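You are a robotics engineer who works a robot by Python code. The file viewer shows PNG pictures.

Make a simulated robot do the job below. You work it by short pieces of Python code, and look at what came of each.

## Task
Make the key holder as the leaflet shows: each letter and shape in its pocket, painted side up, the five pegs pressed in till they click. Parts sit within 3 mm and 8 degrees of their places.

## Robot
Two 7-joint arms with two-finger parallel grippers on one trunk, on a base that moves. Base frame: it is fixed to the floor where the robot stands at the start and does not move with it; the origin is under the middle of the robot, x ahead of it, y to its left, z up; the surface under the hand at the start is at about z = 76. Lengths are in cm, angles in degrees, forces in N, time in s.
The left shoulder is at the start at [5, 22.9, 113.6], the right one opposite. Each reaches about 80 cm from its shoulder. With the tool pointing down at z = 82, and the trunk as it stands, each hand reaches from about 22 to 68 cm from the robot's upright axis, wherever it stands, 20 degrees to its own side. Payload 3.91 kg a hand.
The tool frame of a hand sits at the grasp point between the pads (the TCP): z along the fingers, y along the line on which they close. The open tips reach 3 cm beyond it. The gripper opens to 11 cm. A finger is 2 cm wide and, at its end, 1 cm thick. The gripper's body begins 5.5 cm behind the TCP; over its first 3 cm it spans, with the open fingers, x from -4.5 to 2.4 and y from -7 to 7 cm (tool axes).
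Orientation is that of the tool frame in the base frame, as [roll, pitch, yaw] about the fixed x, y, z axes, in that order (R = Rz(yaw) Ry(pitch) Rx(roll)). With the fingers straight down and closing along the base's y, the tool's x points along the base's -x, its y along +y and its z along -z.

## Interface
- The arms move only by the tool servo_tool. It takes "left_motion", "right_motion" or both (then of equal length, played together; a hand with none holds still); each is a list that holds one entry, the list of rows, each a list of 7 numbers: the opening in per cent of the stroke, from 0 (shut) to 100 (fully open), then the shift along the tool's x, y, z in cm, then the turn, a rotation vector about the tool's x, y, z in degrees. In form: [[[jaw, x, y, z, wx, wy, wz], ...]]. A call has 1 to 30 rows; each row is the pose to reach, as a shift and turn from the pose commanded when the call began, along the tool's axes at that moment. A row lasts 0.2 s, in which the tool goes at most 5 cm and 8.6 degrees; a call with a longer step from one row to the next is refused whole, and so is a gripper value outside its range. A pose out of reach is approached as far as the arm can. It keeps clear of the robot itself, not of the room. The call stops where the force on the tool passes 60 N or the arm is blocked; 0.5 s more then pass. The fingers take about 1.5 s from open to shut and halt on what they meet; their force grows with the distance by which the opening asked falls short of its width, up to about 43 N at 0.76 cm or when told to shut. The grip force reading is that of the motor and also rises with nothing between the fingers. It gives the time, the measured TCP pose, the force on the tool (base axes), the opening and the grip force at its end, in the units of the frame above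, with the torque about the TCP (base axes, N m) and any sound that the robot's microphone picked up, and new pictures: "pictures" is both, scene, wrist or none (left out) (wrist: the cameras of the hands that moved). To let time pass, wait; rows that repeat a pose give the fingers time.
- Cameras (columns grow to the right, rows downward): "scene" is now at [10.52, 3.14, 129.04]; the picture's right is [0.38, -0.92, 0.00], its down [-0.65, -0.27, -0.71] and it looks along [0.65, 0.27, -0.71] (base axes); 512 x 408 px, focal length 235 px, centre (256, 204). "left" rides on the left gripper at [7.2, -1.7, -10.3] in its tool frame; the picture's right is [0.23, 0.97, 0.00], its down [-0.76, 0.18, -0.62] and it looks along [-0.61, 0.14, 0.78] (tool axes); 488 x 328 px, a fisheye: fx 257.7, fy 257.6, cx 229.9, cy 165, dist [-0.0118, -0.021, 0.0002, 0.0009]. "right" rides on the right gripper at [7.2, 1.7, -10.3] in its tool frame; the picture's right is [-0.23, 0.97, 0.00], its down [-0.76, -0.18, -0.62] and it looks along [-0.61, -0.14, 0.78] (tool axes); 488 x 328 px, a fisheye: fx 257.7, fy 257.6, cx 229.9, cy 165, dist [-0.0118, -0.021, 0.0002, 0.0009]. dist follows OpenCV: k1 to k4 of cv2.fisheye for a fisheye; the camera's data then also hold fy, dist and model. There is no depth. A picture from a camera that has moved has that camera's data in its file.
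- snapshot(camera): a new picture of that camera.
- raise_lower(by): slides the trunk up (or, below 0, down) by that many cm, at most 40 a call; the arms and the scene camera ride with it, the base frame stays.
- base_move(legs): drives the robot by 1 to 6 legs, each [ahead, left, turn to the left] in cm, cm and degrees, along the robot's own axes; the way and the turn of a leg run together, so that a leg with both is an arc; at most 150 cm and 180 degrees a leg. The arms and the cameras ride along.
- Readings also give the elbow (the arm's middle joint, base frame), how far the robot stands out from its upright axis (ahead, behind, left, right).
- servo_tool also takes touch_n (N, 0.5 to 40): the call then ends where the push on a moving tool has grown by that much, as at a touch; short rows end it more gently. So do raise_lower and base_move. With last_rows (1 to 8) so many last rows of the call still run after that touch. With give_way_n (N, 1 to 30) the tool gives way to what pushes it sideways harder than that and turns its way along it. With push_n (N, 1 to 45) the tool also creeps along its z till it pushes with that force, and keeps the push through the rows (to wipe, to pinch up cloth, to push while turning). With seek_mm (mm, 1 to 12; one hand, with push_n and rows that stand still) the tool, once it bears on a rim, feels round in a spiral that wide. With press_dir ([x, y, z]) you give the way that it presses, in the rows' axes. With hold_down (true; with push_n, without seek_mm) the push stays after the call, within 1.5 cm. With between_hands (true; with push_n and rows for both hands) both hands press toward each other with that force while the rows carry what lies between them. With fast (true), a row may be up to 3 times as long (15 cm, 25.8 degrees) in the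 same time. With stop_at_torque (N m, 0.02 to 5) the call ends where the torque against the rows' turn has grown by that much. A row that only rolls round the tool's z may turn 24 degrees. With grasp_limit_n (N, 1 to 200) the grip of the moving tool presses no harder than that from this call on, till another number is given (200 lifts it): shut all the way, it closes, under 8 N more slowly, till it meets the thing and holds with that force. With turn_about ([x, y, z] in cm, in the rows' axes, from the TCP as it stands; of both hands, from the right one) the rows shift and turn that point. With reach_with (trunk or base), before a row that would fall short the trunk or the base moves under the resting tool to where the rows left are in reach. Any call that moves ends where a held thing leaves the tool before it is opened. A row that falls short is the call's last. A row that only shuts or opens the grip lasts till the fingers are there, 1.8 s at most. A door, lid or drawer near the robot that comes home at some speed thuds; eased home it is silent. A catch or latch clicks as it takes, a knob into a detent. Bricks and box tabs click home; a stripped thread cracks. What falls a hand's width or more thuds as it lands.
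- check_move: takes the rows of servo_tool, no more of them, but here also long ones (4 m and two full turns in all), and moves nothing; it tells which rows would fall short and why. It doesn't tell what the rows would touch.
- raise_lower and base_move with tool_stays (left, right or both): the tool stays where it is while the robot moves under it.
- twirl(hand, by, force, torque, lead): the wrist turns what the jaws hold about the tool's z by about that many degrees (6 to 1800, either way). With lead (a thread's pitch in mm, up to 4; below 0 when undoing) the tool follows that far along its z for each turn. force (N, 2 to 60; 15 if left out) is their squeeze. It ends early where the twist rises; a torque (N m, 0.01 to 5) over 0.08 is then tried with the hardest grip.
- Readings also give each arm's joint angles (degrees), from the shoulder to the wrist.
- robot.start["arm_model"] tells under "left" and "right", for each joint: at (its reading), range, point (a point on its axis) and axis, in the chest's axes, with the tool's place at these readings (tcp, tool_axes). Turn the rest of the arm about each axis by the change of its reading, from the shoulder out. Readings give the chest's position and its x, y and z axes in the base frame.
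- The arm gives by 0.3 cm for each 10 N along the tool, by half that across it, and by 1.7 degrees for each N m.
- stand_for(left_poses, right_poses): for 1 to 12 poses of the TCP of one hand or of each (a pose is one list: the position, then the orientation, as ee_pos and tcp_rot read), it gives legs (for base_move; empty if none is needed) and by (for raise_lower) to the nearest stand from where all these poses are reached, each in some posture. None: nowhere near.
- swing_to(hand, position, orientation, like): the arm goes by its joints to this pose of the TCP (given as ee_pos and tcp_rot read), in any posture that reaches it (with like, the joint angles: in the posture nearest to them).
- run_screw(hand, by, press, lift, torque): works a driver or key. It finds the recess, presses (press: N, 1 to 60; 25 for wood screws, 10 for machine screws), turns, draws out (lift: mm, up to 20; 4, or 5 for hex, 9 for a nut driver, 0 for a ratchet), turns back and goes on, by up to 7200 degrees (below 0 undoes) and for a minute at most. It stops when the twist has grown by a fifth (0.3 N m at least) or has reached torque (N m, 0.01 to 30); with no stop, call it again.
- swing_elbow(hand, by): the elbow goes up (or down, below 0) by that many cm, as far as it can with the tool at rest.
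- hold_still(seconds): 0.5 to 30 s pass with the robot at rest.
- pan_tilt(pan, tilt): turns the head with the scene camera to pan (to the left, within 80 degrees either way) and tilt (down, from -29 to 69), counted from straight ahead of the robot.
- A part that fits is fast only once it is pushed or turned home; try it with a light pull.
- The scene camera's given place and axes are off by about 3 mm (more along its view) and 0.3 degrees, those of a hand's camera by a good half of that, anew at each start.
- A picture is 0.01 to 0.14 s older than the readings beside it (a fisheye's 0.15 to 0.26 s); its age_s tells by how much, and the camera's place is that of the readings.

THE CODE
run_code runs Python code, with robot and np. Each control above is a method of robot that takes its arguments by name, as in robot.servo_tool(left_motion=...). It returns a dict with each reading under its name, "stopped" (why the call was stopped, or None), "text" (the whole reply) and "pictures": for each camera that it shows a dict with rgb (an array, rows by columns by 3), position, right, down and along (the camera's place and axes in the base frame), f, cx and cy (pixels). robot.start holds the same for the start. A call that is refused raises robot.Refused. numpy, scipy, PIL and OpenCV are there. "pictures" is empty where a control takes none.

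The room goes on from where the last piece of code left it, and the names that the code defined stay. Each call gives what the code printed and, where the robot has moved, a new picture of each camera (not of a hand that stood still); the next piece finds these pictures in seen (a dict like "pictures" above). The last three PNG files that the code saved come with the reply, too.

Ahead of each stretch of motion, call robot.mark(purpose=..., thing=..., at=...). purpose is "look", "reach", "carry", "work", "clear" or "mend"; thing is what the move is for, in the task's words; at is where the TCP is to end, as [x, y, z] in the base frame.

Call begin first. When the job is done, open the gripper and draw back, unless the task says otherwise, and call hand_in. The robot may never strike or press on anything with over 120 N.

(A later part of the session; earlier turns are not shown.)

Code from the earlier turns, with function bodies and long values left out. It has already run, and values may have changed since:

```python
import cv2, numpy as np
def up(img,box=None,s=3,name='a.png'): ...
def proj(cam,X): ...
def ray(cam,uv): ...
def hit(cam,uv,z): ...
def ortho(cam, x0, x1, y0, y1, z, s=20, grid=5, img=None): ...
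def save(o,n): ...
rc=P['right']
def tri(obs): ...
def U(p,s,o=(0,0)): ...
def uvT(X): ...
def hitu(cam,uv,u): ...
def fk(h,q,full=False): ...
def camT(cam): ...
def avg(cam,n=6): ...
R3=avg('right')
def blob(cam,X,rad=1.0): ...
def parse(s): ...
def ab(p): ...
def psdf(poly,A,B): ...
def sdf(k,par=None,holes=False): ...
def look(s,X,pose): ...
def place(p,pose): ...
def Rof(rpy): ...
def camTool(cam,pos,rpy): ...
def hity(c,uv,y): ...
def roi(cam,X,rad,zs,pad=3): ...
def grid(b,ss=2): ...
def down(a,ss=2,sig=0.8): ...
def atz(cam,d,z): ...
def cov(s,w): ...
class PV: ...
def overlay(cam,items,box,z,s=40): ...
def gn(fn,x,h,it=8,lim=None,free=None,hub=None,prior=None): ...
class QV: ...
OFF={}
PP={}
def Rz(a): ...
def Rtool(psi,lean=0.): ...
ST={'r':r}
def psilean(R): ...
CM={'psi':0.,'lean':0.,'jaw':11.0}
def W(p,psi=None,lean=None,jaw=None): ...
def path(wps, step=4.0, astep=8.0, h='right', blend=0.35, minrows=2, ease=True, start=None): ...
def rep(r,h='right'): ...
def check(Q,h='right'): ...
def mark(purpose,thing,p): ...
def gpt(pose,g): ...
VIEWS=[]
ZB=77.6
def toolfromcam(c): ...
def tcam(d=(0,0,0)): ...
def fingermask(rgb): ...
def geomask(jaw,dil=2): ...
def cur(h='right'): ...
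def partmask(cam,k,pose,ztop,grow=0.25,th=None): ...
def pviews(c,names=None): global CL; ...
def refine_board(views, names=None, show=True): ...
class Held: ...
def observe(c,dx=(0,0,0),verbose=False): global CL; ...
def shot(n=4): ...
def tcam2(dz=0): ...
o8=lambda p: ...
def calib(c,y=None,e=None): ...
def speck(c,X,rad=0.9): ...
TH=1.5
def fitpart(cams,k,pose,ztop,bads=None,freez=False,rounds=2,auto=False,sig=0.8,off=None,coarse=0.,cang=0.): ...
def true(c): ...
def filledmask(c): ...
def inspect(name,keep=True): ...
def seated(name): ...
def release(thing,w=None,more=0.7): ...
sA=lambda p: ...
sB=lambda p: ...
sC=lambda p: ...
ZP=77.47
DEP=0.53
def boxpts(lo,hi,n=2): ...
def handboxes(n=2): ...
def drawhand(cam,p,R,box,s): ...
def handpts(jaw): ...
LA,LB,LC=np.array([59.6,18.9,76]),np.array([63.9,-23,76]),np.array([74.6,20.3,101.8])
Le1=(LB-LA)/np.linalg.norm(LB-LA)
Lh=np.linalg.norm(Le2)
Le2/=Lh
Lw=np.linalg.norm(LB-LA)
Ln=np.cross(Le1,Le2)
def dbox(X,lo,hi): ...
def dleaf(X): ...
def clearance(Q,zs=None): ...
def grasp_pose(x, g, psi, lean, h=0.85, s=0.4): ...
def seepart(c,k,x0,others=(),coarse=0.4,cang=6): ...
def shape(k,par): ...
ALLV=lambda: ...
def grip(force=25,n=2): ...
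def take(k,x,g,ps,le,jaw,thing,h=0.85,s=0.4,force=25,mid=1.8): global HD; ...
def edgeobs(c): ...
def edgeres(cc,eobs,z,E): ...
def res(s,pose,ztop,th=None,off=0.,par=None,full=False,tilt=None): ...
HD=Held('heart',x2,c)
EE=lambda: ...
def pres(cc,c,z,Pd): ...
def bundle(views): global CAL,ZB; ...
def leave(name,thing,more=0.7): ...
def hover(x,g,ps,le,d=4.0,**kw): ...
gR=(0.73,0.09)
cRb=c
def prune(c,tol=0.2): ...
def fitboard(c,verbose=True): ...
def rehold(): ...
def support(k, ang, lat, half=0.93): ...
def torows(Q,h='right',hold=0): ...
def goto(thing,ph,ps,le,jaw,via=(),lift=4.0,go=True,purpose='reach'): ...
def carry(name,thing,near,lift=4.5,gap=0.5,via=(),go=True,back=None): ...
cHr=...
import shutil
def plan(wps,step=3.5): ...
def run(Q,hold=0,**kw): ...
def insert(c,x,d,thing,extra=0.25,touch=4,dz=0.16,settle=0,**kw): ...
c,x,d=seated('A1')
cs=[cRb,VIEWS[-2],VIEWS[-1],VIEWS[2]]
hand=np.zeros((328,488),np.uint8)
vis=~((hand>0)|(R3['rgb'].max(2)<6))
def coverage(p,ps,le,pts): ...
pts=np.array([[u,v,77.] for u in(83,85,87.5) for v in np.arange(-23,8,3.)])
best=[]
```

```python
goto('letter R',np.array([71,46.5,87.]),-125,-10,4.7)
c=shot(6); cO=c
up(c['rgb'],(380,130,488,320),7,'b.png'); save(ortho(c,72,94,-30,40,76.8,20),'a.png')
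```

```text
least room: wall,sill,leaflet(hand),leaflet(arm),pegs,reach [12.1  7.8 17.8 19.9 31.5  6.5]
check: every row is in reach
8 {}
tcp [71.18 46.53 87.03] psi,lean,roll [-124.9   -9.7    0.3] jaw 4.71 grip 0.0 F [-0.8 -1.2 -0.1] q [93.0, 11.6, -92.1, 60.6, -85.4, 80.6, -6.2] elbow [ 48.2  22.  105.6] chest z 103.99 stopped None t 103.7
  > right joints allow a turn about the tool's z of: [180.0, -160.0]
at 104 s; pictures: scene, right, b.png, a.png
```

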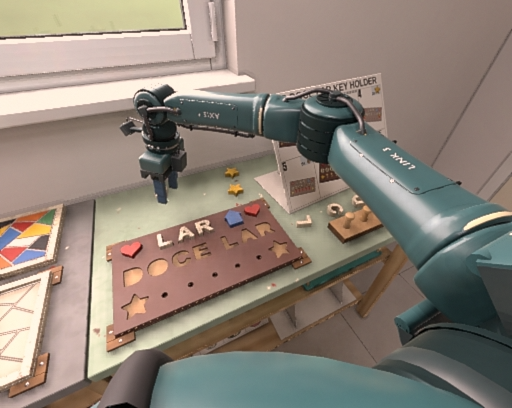

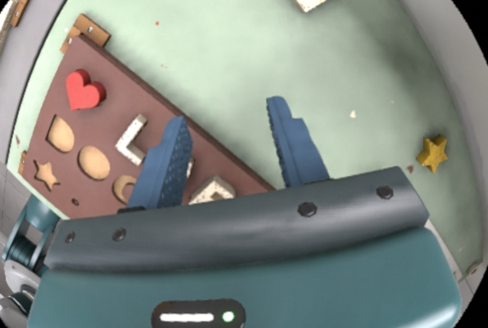

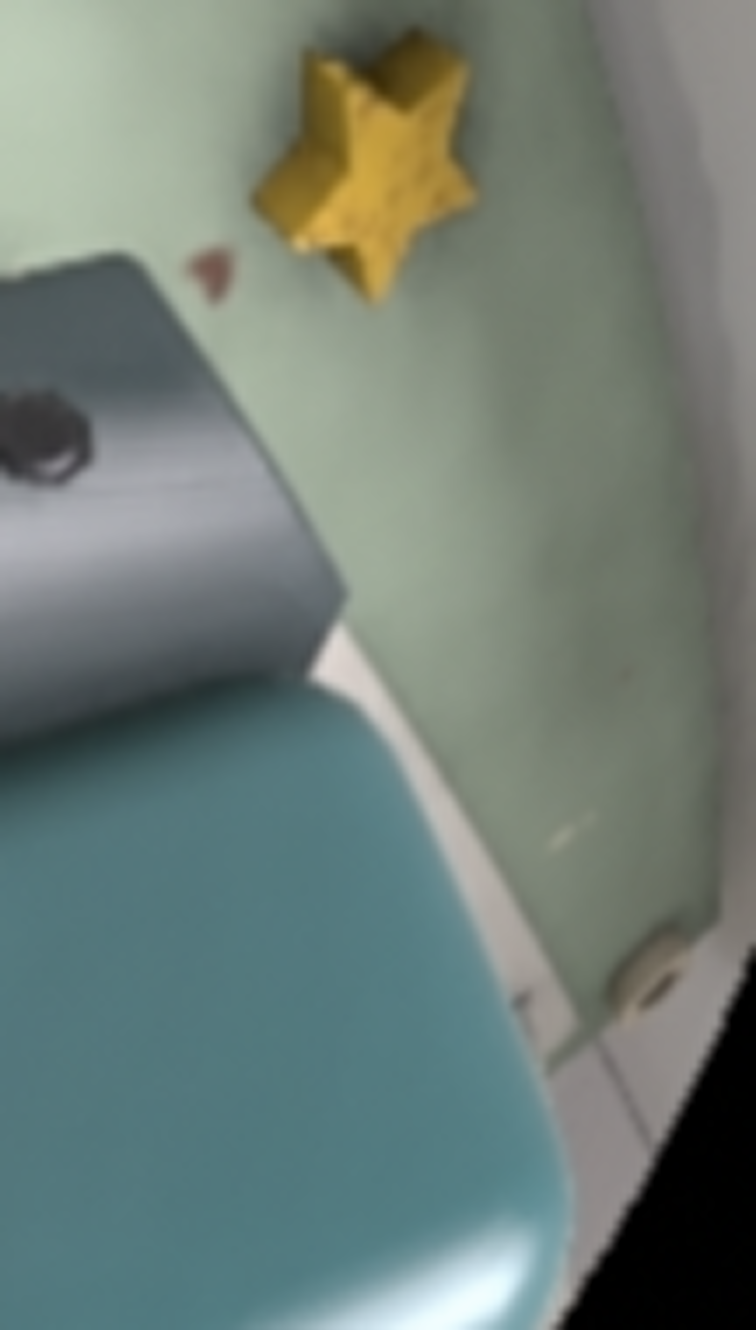

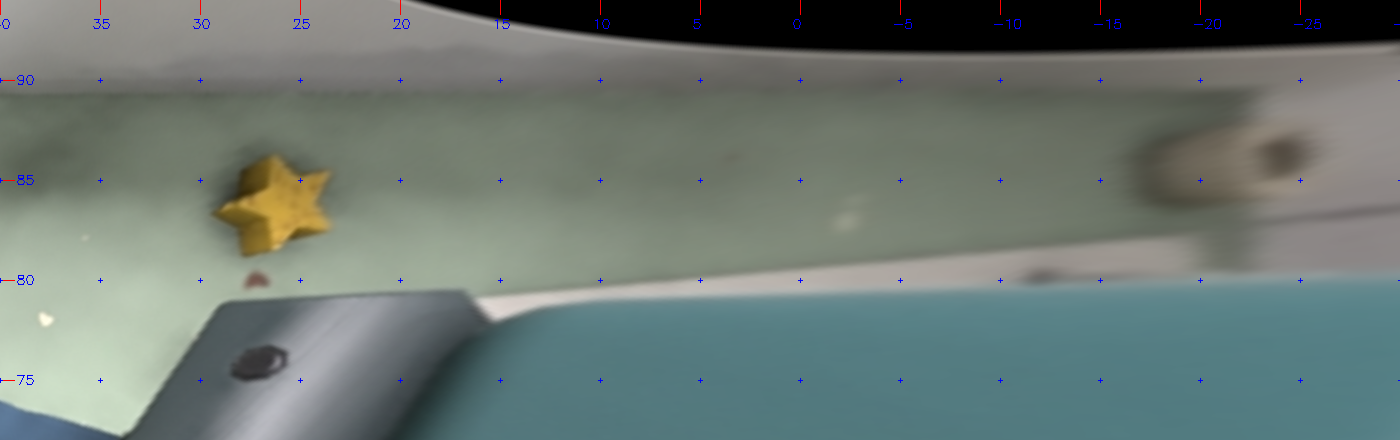

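```python
xo_,e=fitpart([cO],'O',[85.7,-21.5,0],ZP,coarse=1.0); print('O',xo_,e); PP['O']=xo_
xr=PP['Ra'].copy(); ps,le=xr[2]-360,-29
ph=hover(xr,gR,ps,le,h=0.8)
Q,kw=plan([W(ph+[-3,-0.5,1.2],ps+8,le+2),W(ph,ps,le,4.7)]); full=np.vstack([Q,np.r_[grasp_pose(xr,gR,ps,le,h=0.8),ps,le,4.7]]); clearance(full); ck=check(full)
if 'every row' in ck['text']:
    mark('reach','letter R',ph); run(Q,hold=2,**kw)
    c=shot(); xr=seepart(c,'R',xr)
up(cHr['rgb'],(270,40,470,240),6,'b.png'); up(cO['rgb'],(0,170,110,328),7,'c.png')
```

```text
O [ 85.72495358 -21.54310121 -15.23549091  77.47      ] 1.8663258708420523
least room: wall,sill,leaflet(hand),leaflet(arm),pegs,reach [ 6.3  4.2 17.8 20.  35.8  1. ]
check: every row is in reach
tcp [78.98 49.36 83.29] psi,lean,roll [170.1 -29.4   0.2] jaw 4.71 grip 0.0 F [-0.5  0.9 -0.1] q [89.9, -2.8, -100.9, 45.6, -109.1, 67.6, 65.0] elbow [ 48.2  30.1 103.6] chest z 103.99 stopped None t 106.4
  > right joints allow a turn about the tool's z of: [110.0, -230.0]
part [ 82.91  48.8  170.48  77.47] 6.7
at 106 s; pictures: scene, right, a.png, b.png, c.png
```

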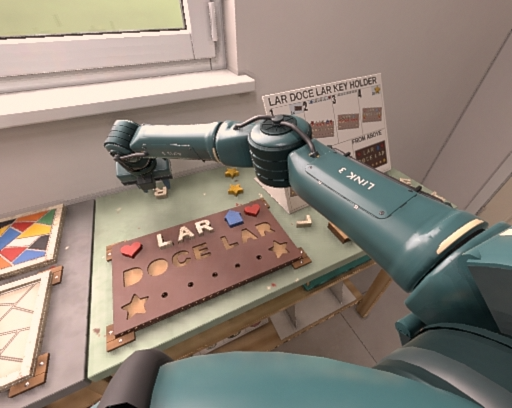

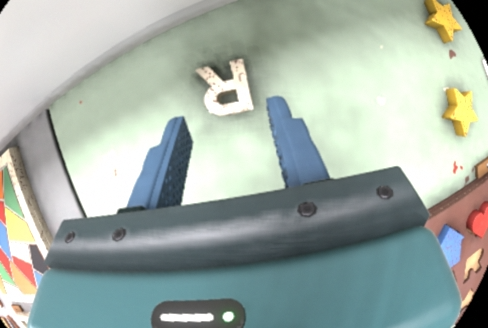

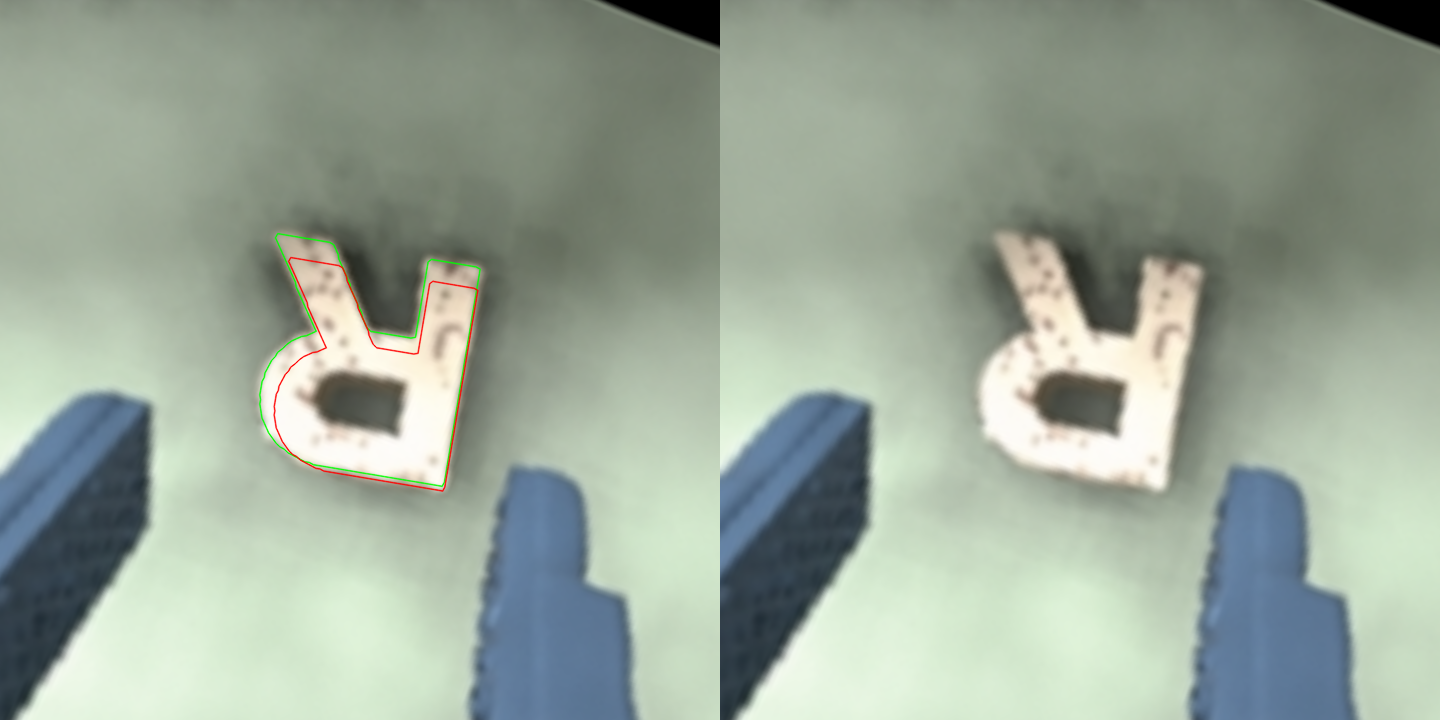

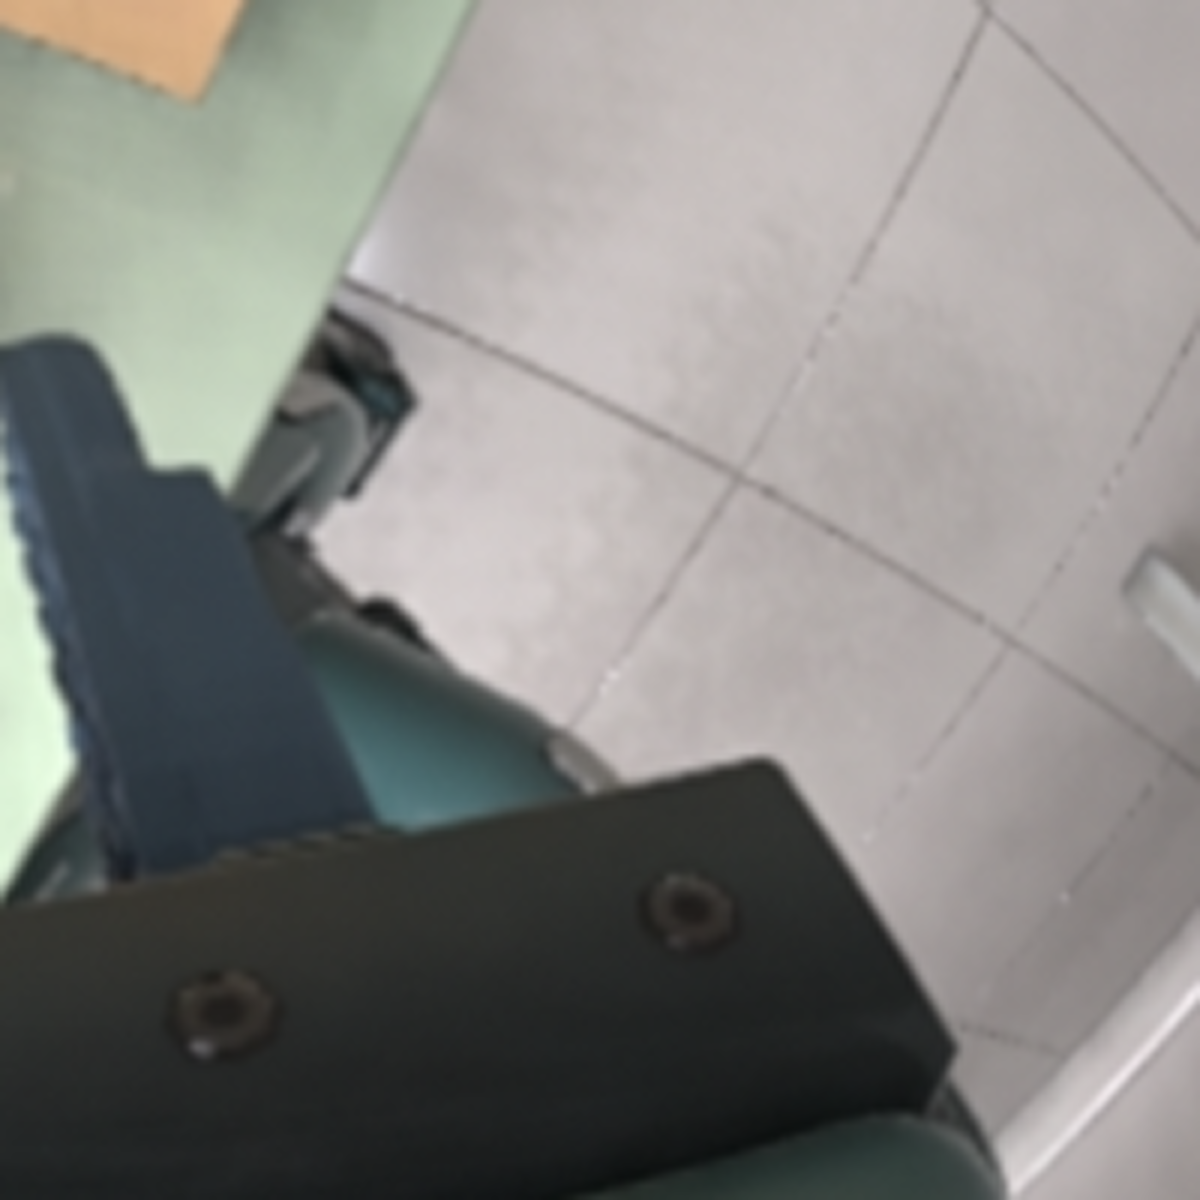

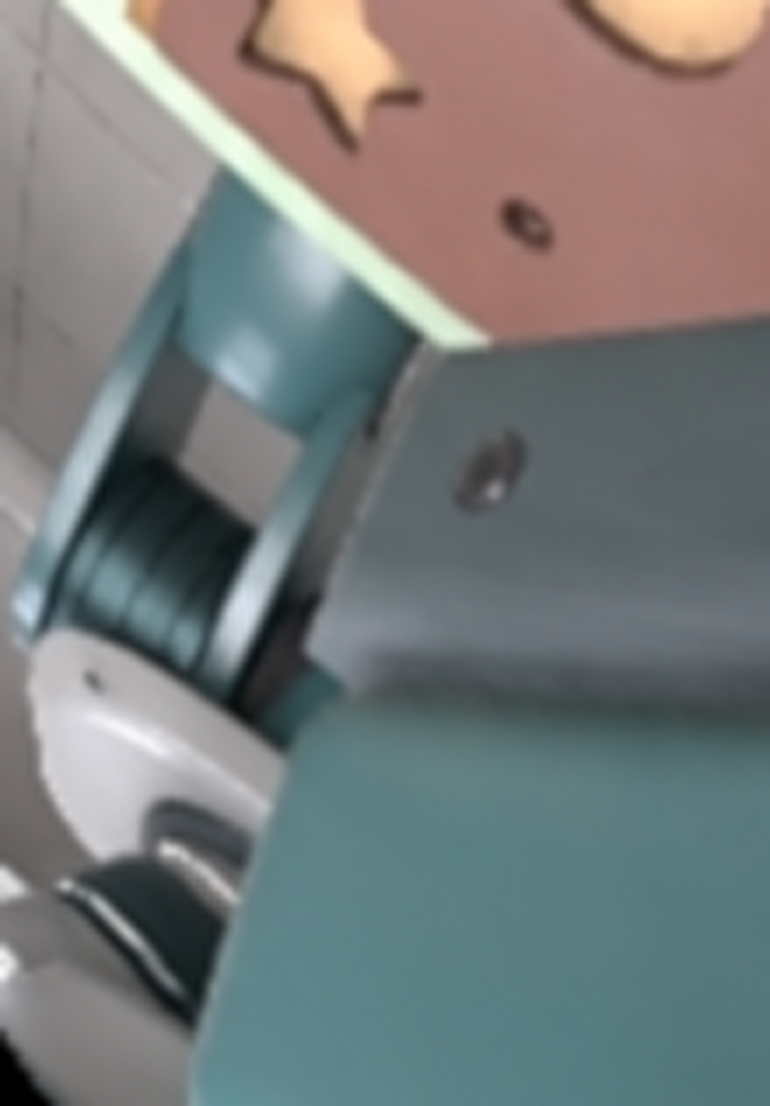

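```python
c=take('R',xr,gR,xr[2]-360,le,4.4,'letter R',h=0.8,force=15)
shutil.copy('a.png','b.png')
if c is not None and 3.0<ST['r']['right_grip_width']<3.5:
    if carry('R2','letter R',0,via=[W([63,38,84.5],-50,None)]):
        c,x,d=inspect('R2')
```

```text
least room: wall,sill,leaflet(hand),leaflet(arm),pegs,reach [ 6.1  4.2 24.3 23.2 39.5  0.9]
tcp [81.18 48.89 79.57] psi,lean,roll [170.6 -29.2   0. ] jaw 4.5 grip 0.0 F [-0.5 -0.5 -0.2] q [84.7, -9.0, -100.6, 29.6, -108.2, 62.3, 55.9] elbow [ 47.5  33.  100.8] chest z 103.99 stopped None t 108.5
  > right joints allow a turn about the tool's z of: [120.0, -230.0]
tcp [81.05 48.85 79.68] psi,lean,roll [170.8 -28.8   0.1] jaw 3.19 grip 12.6 F [-0.4 -0.2  0.1] q [84.8, -9.0, -100.4, 29.5, -107.9, 62.5, 55.5] elbow [ 47.5  33.  100.8] chest z 103.99 stopped None t 110.0
  > right joints allow a turn about the tool's z of: [120.0, -230.0]
part [ 82.8   48.58 170.59  77.47] 7.0
moved [-0.11 -0.22  0.1   0.  ] in hand [ 0.49 -0.01  2.79]
target [58.36 27.77 81.75] 0.2 -28.8
least room: wall,sill,leaflet(hand),leaflet(arm),pegs,reach [ 7.   4.5  2.1  4.6 14.5  1.8]
check: every row is in reach
27 {}
tcp [58.21 27.85 81.77] psi,lean,roll [ -0.1 -28.8  -0. ] jaw 3.19 grip 13.0 F [ 0.4  0.4 -0.5] q [86.4, 36.2, -94.4, 76.8, -72.4, 104.8, -137.8] elbow [ 43.6   9.9 102.2] chest z 103.81 stopped None t 116.1
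  > right joints allow a turn about the tool's z of: [320.0, -30.0]
board ['C', 'E', 'L2', 'A2', 'S2', 'P2', 'P3', 'P4', 'P5'] {'right': 5} [ 0.11 -0.08 -0.2   0.06 -0.05  0.01] rms 0.59
expected [56.55 27.77 -0.26 79.37] seen [56.57 27.78 -0.05 79.37] 7.6 pocket [56.59 27.76  0.  ] to go [ 0.02 -0.03  0.05] gap 0.33
at 116 s; pictures: scene, right, b.png, a.png
```

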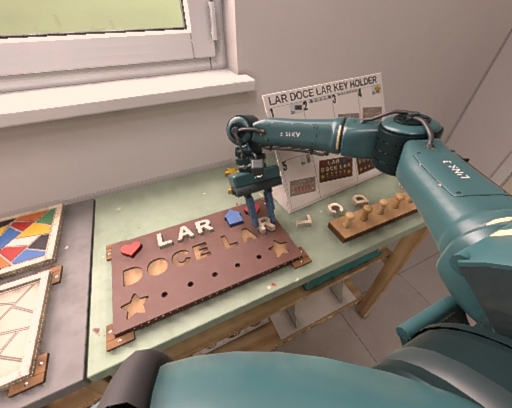

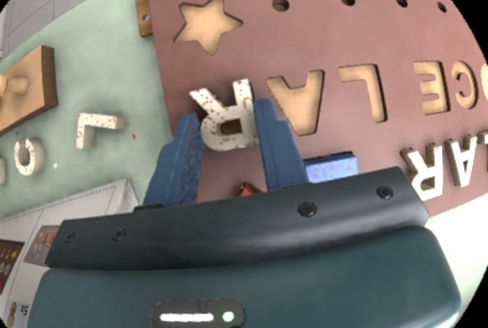

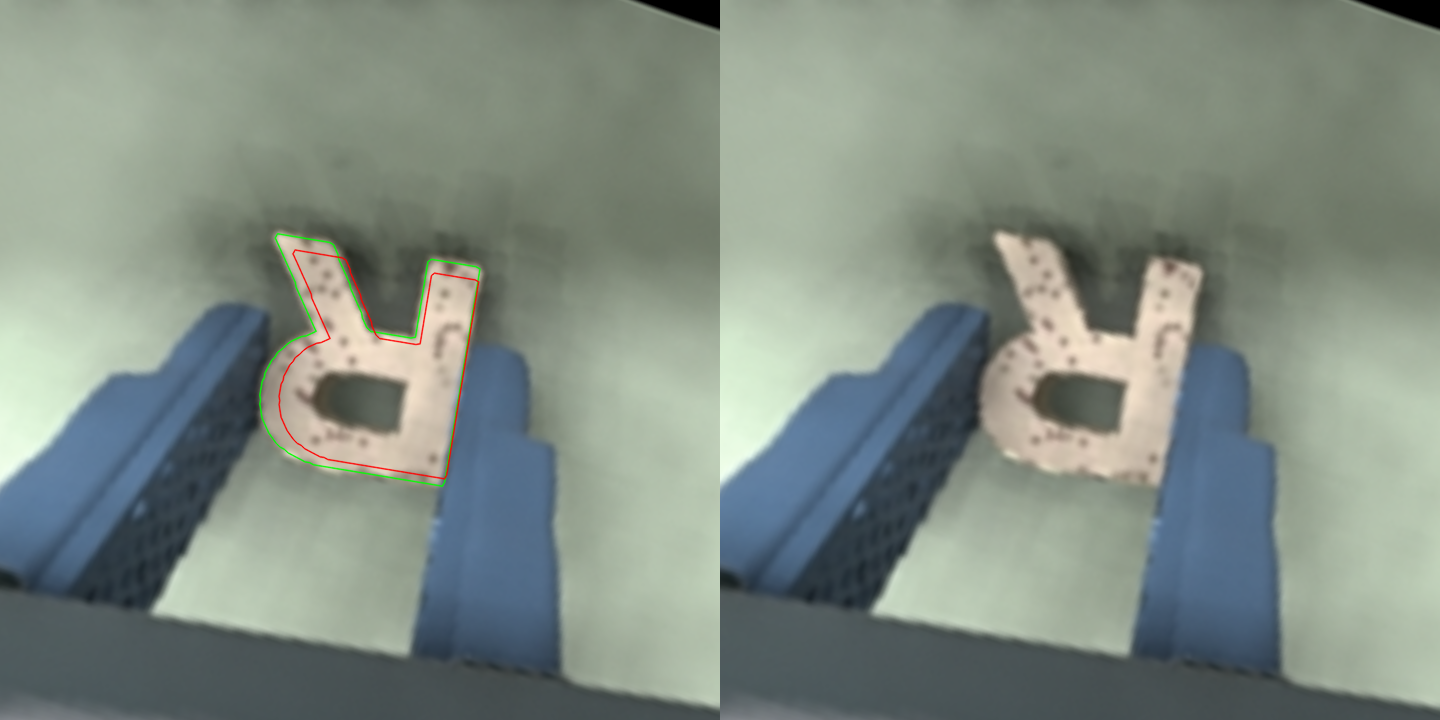

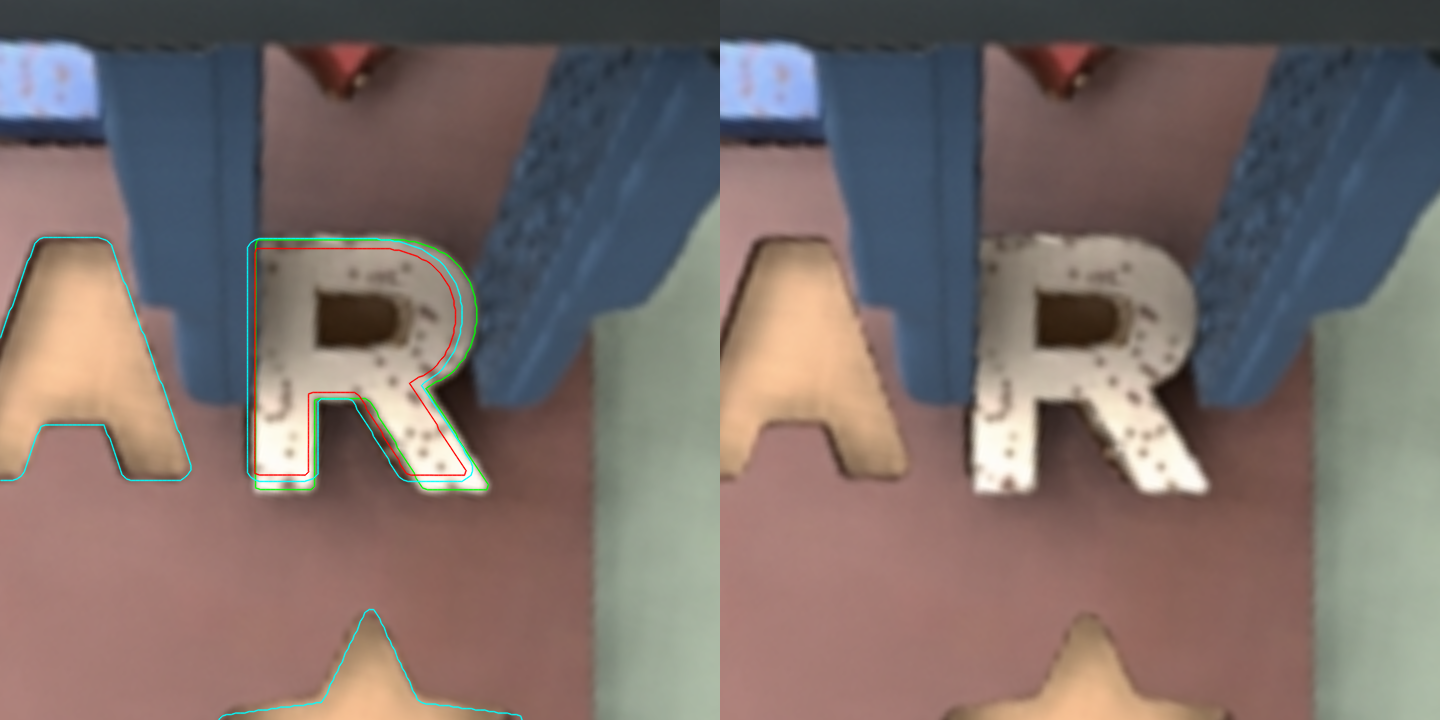

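```python
insert(c,x,d,'letter R')
c,x,d=seated('R2')
```

```text
tcp [58.43 27.82 80.81] psi,lean,roll [ -0.1 -28.6   0.2] jaw 3.19 grip 13.1 F [ 0.1 -0.4  0. ] q [85.6, 35.9, -94.5, 76.0, -73.0, 104.1, -138.3] elbow [ 43.5  10.1 101.8] chest z 103.81 stopped stopped in row 10 (right hand): the force on the tool changed by as much as was asked; the commanded pose now lies on the row's line, as far along as the tool got t 118.7
  > right joints allow a turn about the tool's z of: [320.0, -30.0]
  > stopped in row 10 (right hand): the force on the tool changed by as much as was asked; the commanded pose now lies on the row's line, as far along as the tool got
mean F None torque [0.02, 0.01, -0.01]
board ['C', 'E', 'L2', 'A2', 'S2', 'P2', 'P5'] {'right': 5} [ 0.01 -0.02 -0.03  0.15 -0.02 -0.02] rms 0.57
expected [56.67 27.79 -0.29 78.57] seen [56.69 27.82 -0.28 78.57] 7.9 pocket [56.59 27.76  0.  ] to go [-0.1  -0.06  0.28] gap -0.47
sunk 0.47
at 119 s; pictures: scene, right, a.png
```

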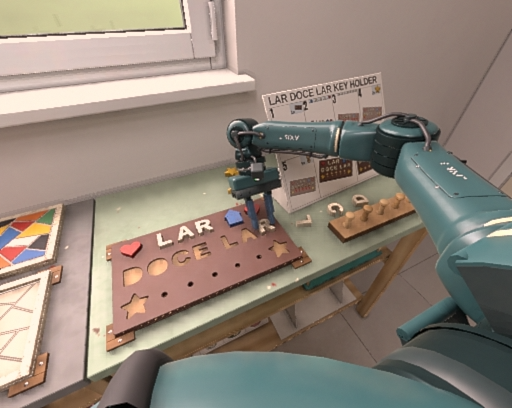

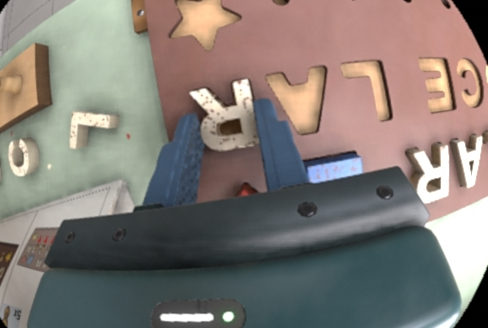

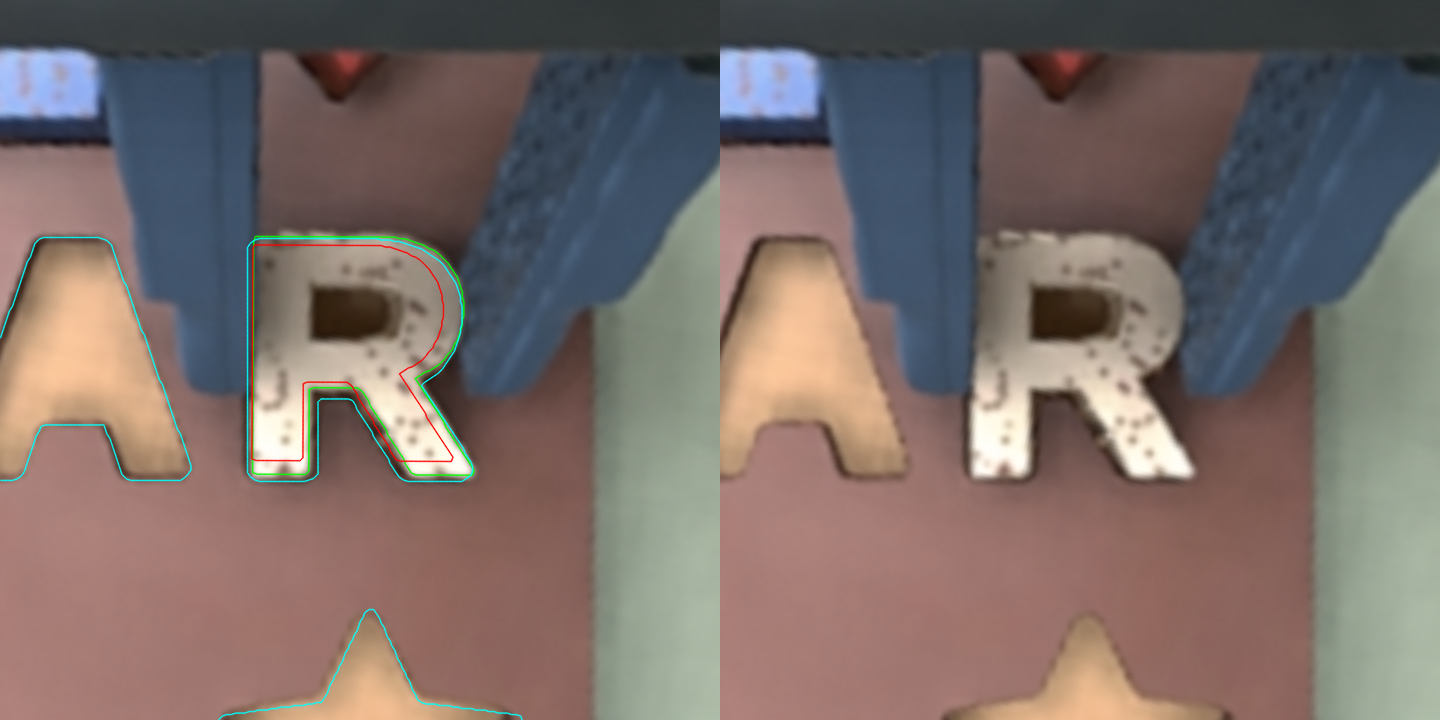

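```python
cprev=c
leave('R2','letter R')
xq=PP['Lr'].copy(); ps,le=xq[2]-90,0; g,w=support('L',0,0.7); print(g,w)
ph=hover(xq,g,ps,le,h=0.8)
p0,R0_=cur()
Q,kw=plan([W(p0+[0,0,3.2]),W([55.5,23,84.6],-10,-6),W(ph,ps,le,w+1.3)]); clearance(Q); ck=check(Q)
if 'every row' in ck['text']:
    mark('reach','letter L',ph); run(Q,hold=2,**kw)
    c=shot(); xq=seepart(c,'L',xq)
```

```text
tcp [58.43 27.82 80.81] psi,lean,roll [ -0.1 -28.6   0.2] jaw 3.91 grip 0.1 F [-0.1  0.   0.1] q [85.6, 35.9, -94.5, 76.1, -73.0, 104.1, -138.3] elbow [ 43.5  10.1 101.8] chest z 103.81 stopped None t 119.6
  > right joints allow a turn about the tool's z of: [320.0, -30.0]
[0.  0.7] 3.7
least room: wall,sill,leaflet(hand),leaflet(arm),pegs,reach [17.4 13.1  2.1  4.7  3.6 10.6]
check: every row is in reach
tcp [54.82 17.44 83.64] psi,lean,roll [-21.   -0.2  -0.2] jaw 5.03 grip 0.2 F [ 0.1 -0.4 -0.4] q [89.3, 67.0, -91.3, 109.2, -90.6, 88.0, -116.7] elbow [ 31.4  -1.4 104. ] chest z 103.81 stopped None t 122.0
  > right joints allow a turn about the tool's z of: [280.0, -50.0]
part [55.28 17.29 69.35 77.47] 4.7
at 122 s; pictures: scene, right, a.png
```

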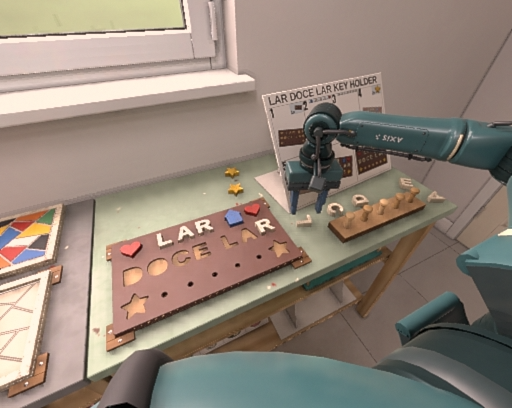

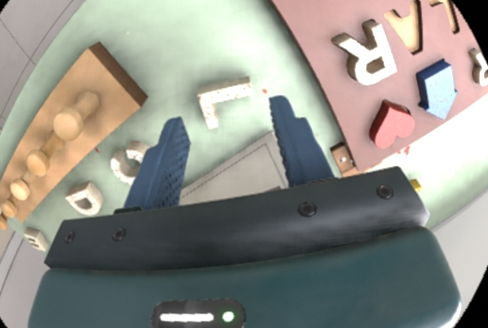

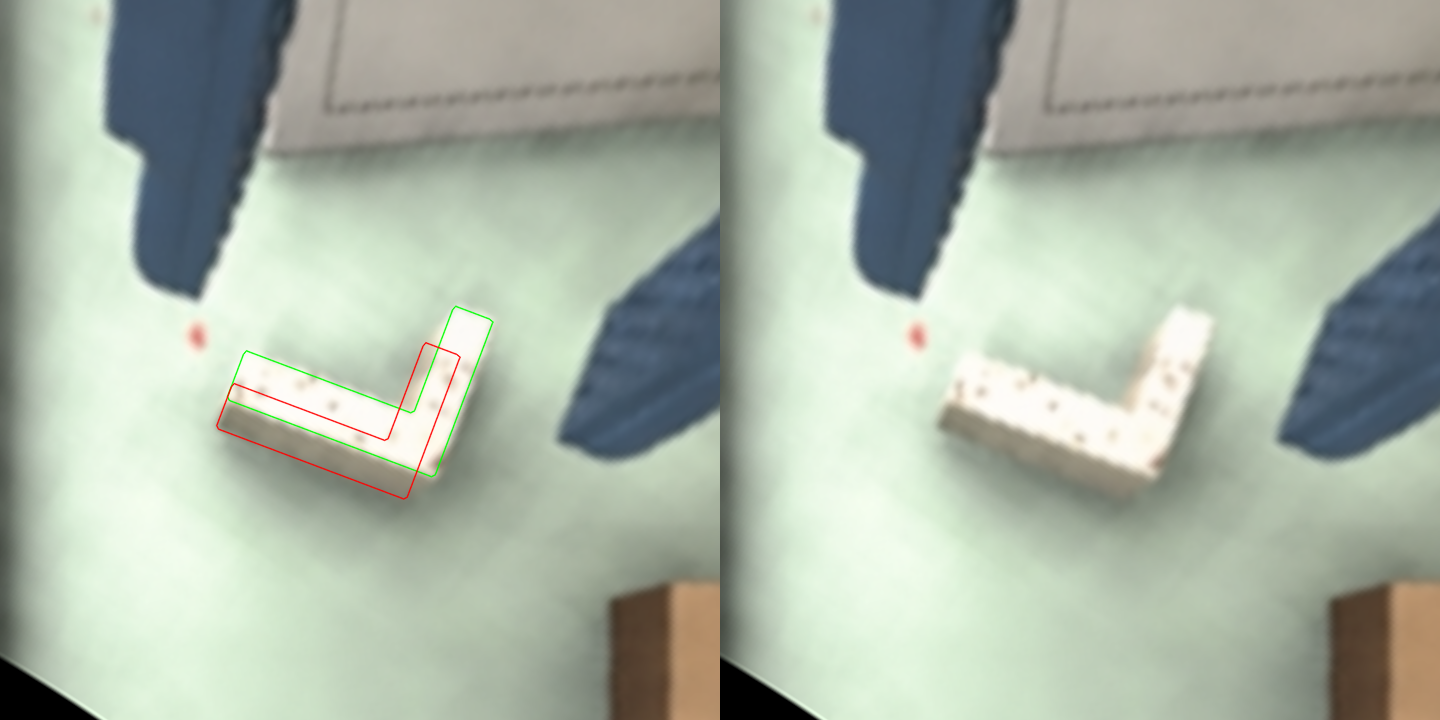

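```python
cLr=c
def inspect2(name):
    c,x,d=inspect(name); xf,e=fitpart([c],HD.k,x[:3],x[3],[geomask(c['jaw'],1)],freez=True); print('free z',xf.round(2)); return c,x,d
c=take('L',xq,g,xq[2]-90,0,w+1.2,'letter L',h=0.8,force=15)
shutil.copy('a.png','b.png')
if c is not None and 3.4<ST['r']['right_grip_width']<3.9:
    if carry('L2','letter L',-90):
        c,x,d=inspect2('L2')
```

```text
least room: wall,sill,leaflet(hand),leaflet(arm),pegs,reach [29.3 25.7  3.1 11.4  3.2 22.4]
tcp [54.62 17.71 79.72] psi,lean,roll [-20.5   0.3   0.3] jaw 4.88 grip 0.1 F [ 0.3 -1.8  0. ] q [86.9, 66.5, -95.7, 109.3, -94.4, 82.5, -116.3] elbow [ 31.1  -0.7 102.8] chest z 103.79 stopped None t 124.3
  > right joints allow a turn about the tool's z of: [290.0, -50.0]
tcp [54.6  17.71 79.71] psi,lean,roll [-20.5   0.3   0.3] jaw 3.71 grip 12.1 F [ 0.2 -0.5  0. ] q [86.8, 66.5, -95.7, 109.3, -94.4, 82.5, -116.3] elbow [ 31.1  -0.7 102.8] chest z 103.79 stopped None t 125.7
  > right joints allow a turn about the tool's z of: [290.0, -50.0]
part [55.24 17.55 69.72 77.47] 5.6
moved [-0.04  0.26  0.37  0.  ] in hand [-0.64  0.08  2.25]
target [56.53 37.68 81.78] -90.2 0.3
least room: wall,sill,leaflet(hand),leaflet(arm),pegs,reach [27.3 23.5  3.8 12.4  3.9 20.2]
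check: every row is in reach
12 {}
tcp [56.45 37.76 81.82] psi,lean,roll [-90.   -0.1   0.1] jaw 3.67 grip 12.7 F [ 0.6  0.7 -0.4] q [87.1, 35.2, -92.4, 103.8, -93.2, 86.6, -21.2] elbow [ 43.9  10.3 102.6] chest z 104.08 stopped None t 128.8
  > right joints allow a turn about the tool's z of: [190.0, -150.0]
drop L2 [0.26 0.14]
board ['E', 'A2', 'P2', 'P3', 'P4'] {'back': 10, 'front': 16} [ 0.01 -0.06 -0.06  0.01  0.06  0.03] rms 0.37
expected [56.53 37.06  0.25 79.52] seen [56.61 37.21  0.33 79.52] 4.8 pocket [56.6  37.03  0.  ] to go [-0.   -0.17 -0.33] gap 0.48
free z [56.58 37.15  0.29 79.41]
at 129 s; pictures: scene, right, b.png, a.png
```

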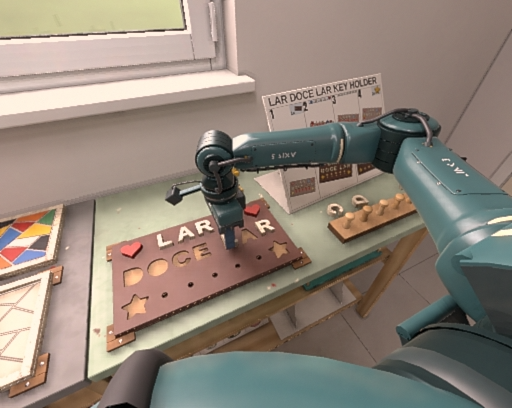

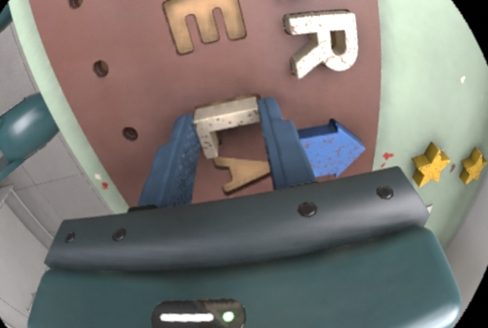

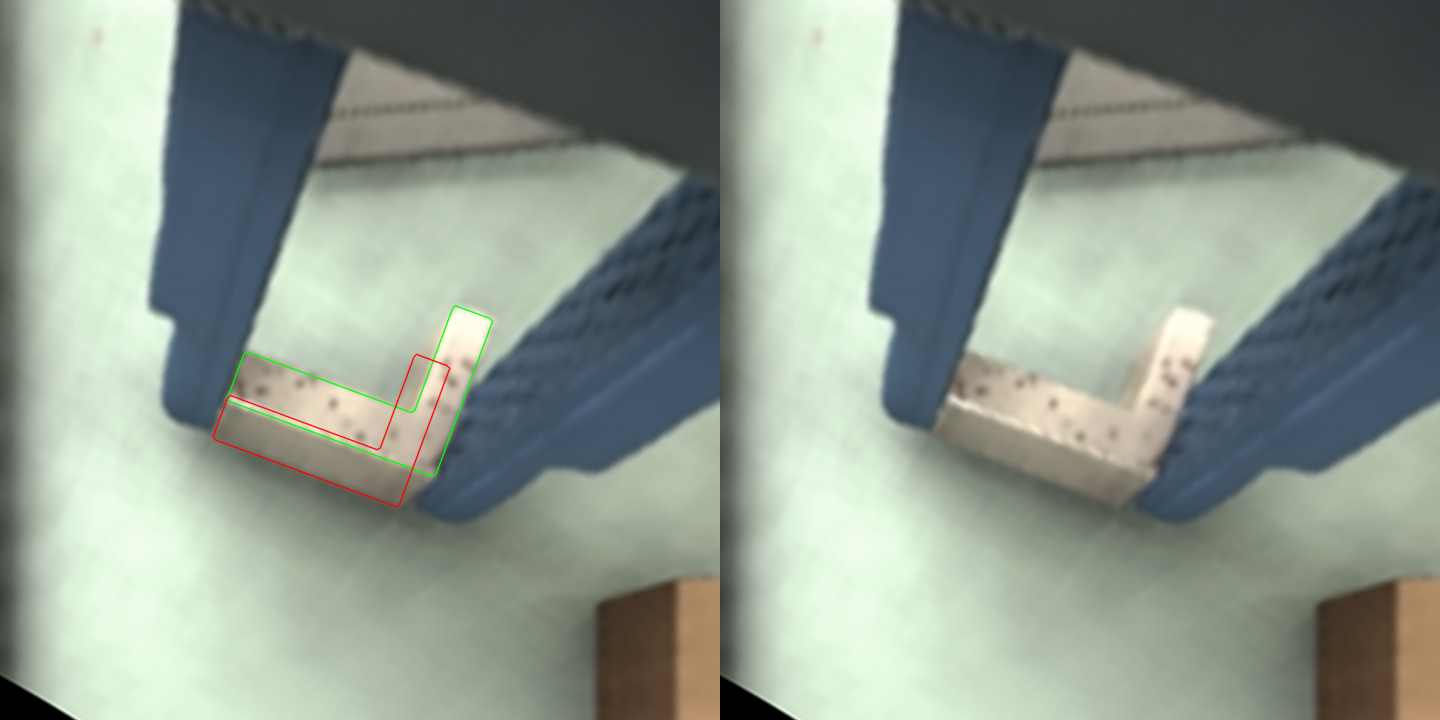

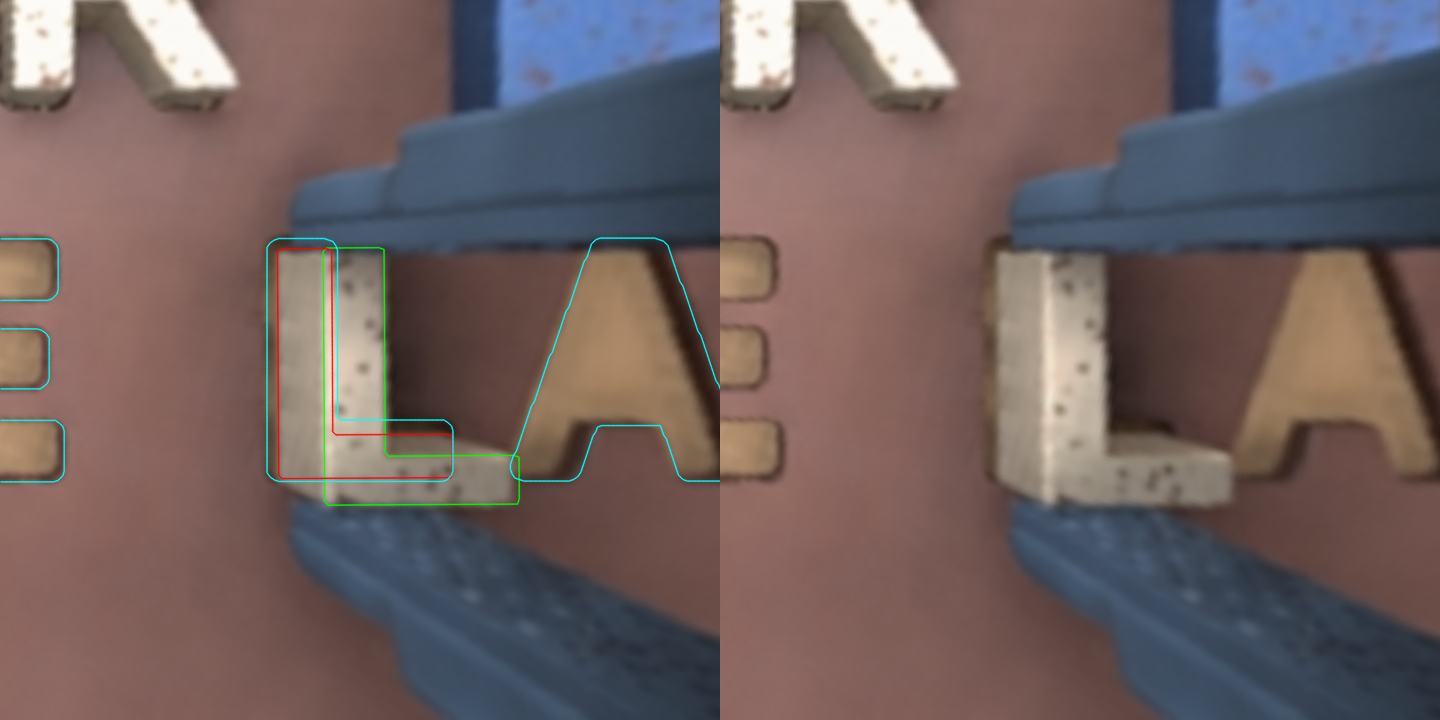

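```python
def crop(c,b=(175,80,285,175),s=7): return cv2.resize(c['rgb'][b[1]:b[3],b[0]:b[2]],None,fx=s,fy=s,interpolation=cv2.INTER_CUBIC)
save(np.hstack([crop(HD.ref),crop(c)]),'a.png')
def tiltfit(c,x,k):
    v=QV(c,k,x[:3],x[3],geomask(c['jaw'],1))
    y,r=gn(lambda y:v.res(y[:3],y[3],off=OFF[k],tilt=y[4:6]),np.r_[x,0,0],[.025,.025,.8,.04,1.,1.],it=12); return y.round(2),round(r.std(),2)
print(tiltfit(c,x,'L')); print(tiltfit(HD.ref,HD.x,'L'),HD.x)
```

```text
(array([56.55, 37.11,  0.63, 79.32,  1.21, -0.78]), np.float64(4.71))
(array([55.31, 17.5 , 69.44, 77.33, -0.81, -1.13]), np.float64(5.52)) [55.23856902 17.54761671 69.71989036 77.47      ]
at 129 s; pictures: a.png
```

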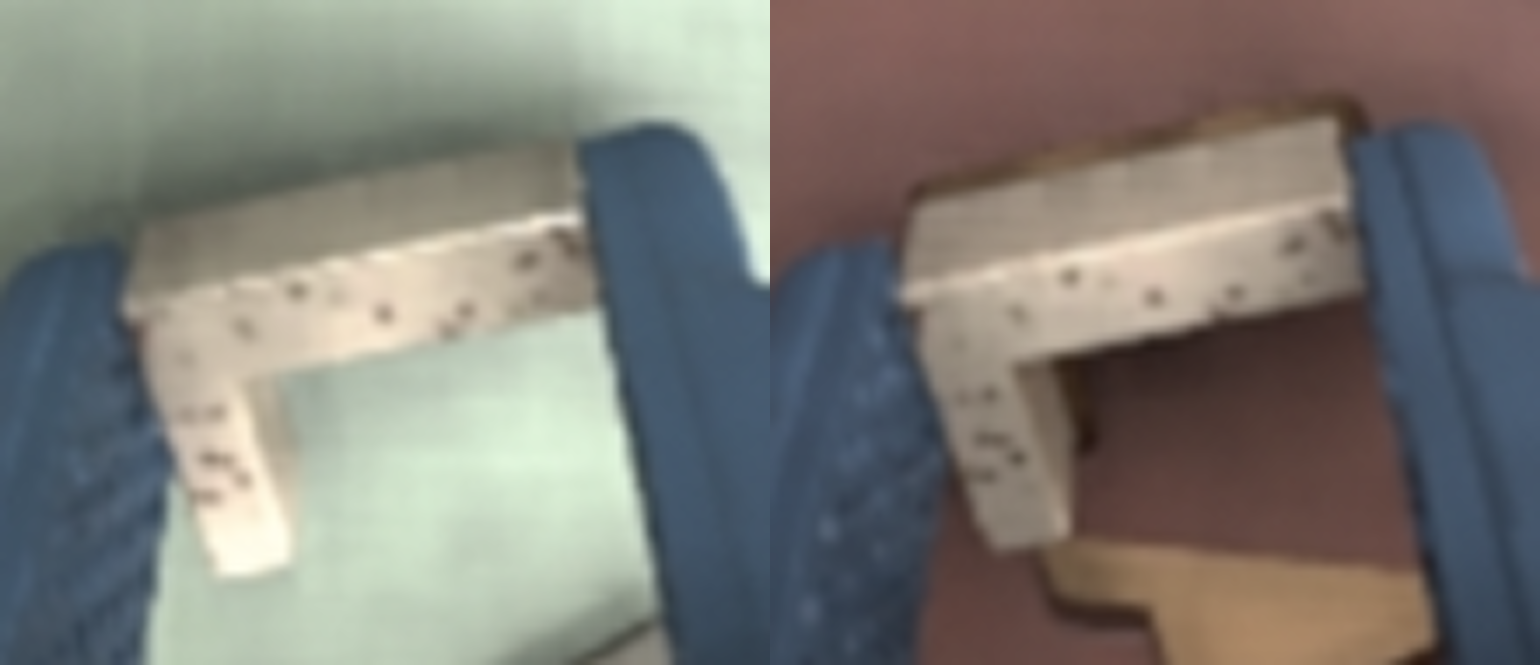

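```python
x=np.array([56.55,37.11,0.45,79.33]); HD.set(x,dict(zip(('tcp','R'),true(c))))
insert(c,x,np.array([0.05,-0.1,-0.4]),'letter L')
c,x,d=seated('L2'); print(tiltfit(c,x,'L'))
```

```text
tcp [56.54 37.69 81.12] psi,lean,roll [-90.3  -0.    0.2] jaw 3.67 grip 13.2 F [ 0.7 -0.6  0.6] q [88.3, 34.9, -94.8, 103.5, -92.6, 84.7, -20.8] elbow [ 43.7  10.4 103. ] chest z 103.96 stopped stopped in row 10 (right hand): the force on the tool changed by as much as was asked; the commanded pose now lies on the row's line, as far along as the tool got t 131.3
  > right joints allow a turn about the tool's z of: [190.0, -150.0]
  > stopped in row 10 (right hand): the force on the tool changed by as much as was asked; the commanded pose now lies on the row's line, as far along as the tool got
mean F None torque [0.01, 0.0, -0.03]
board ['E', 'A2', 'P2', 'P3', 'P4'] {'back': 10, 'front': 16} [ 0.01  0.02  0.06  0.01  0.04 -0.02] rms 0.43
expected [56.63 37.11  0.03 78.75] seen [56.63 37.11  0.13 78.75] 4.5 pocket [56.6  37.03  0.  ] to go [-0.02 -0.08 -0.13] gap -0.29
sunk 0.29
(array([56.6 , 37.07,  0.63, 78.7 , -1.45, -1.22]), np.float64(4.43))
at 131 s; pictures: scene, right, a.png
```

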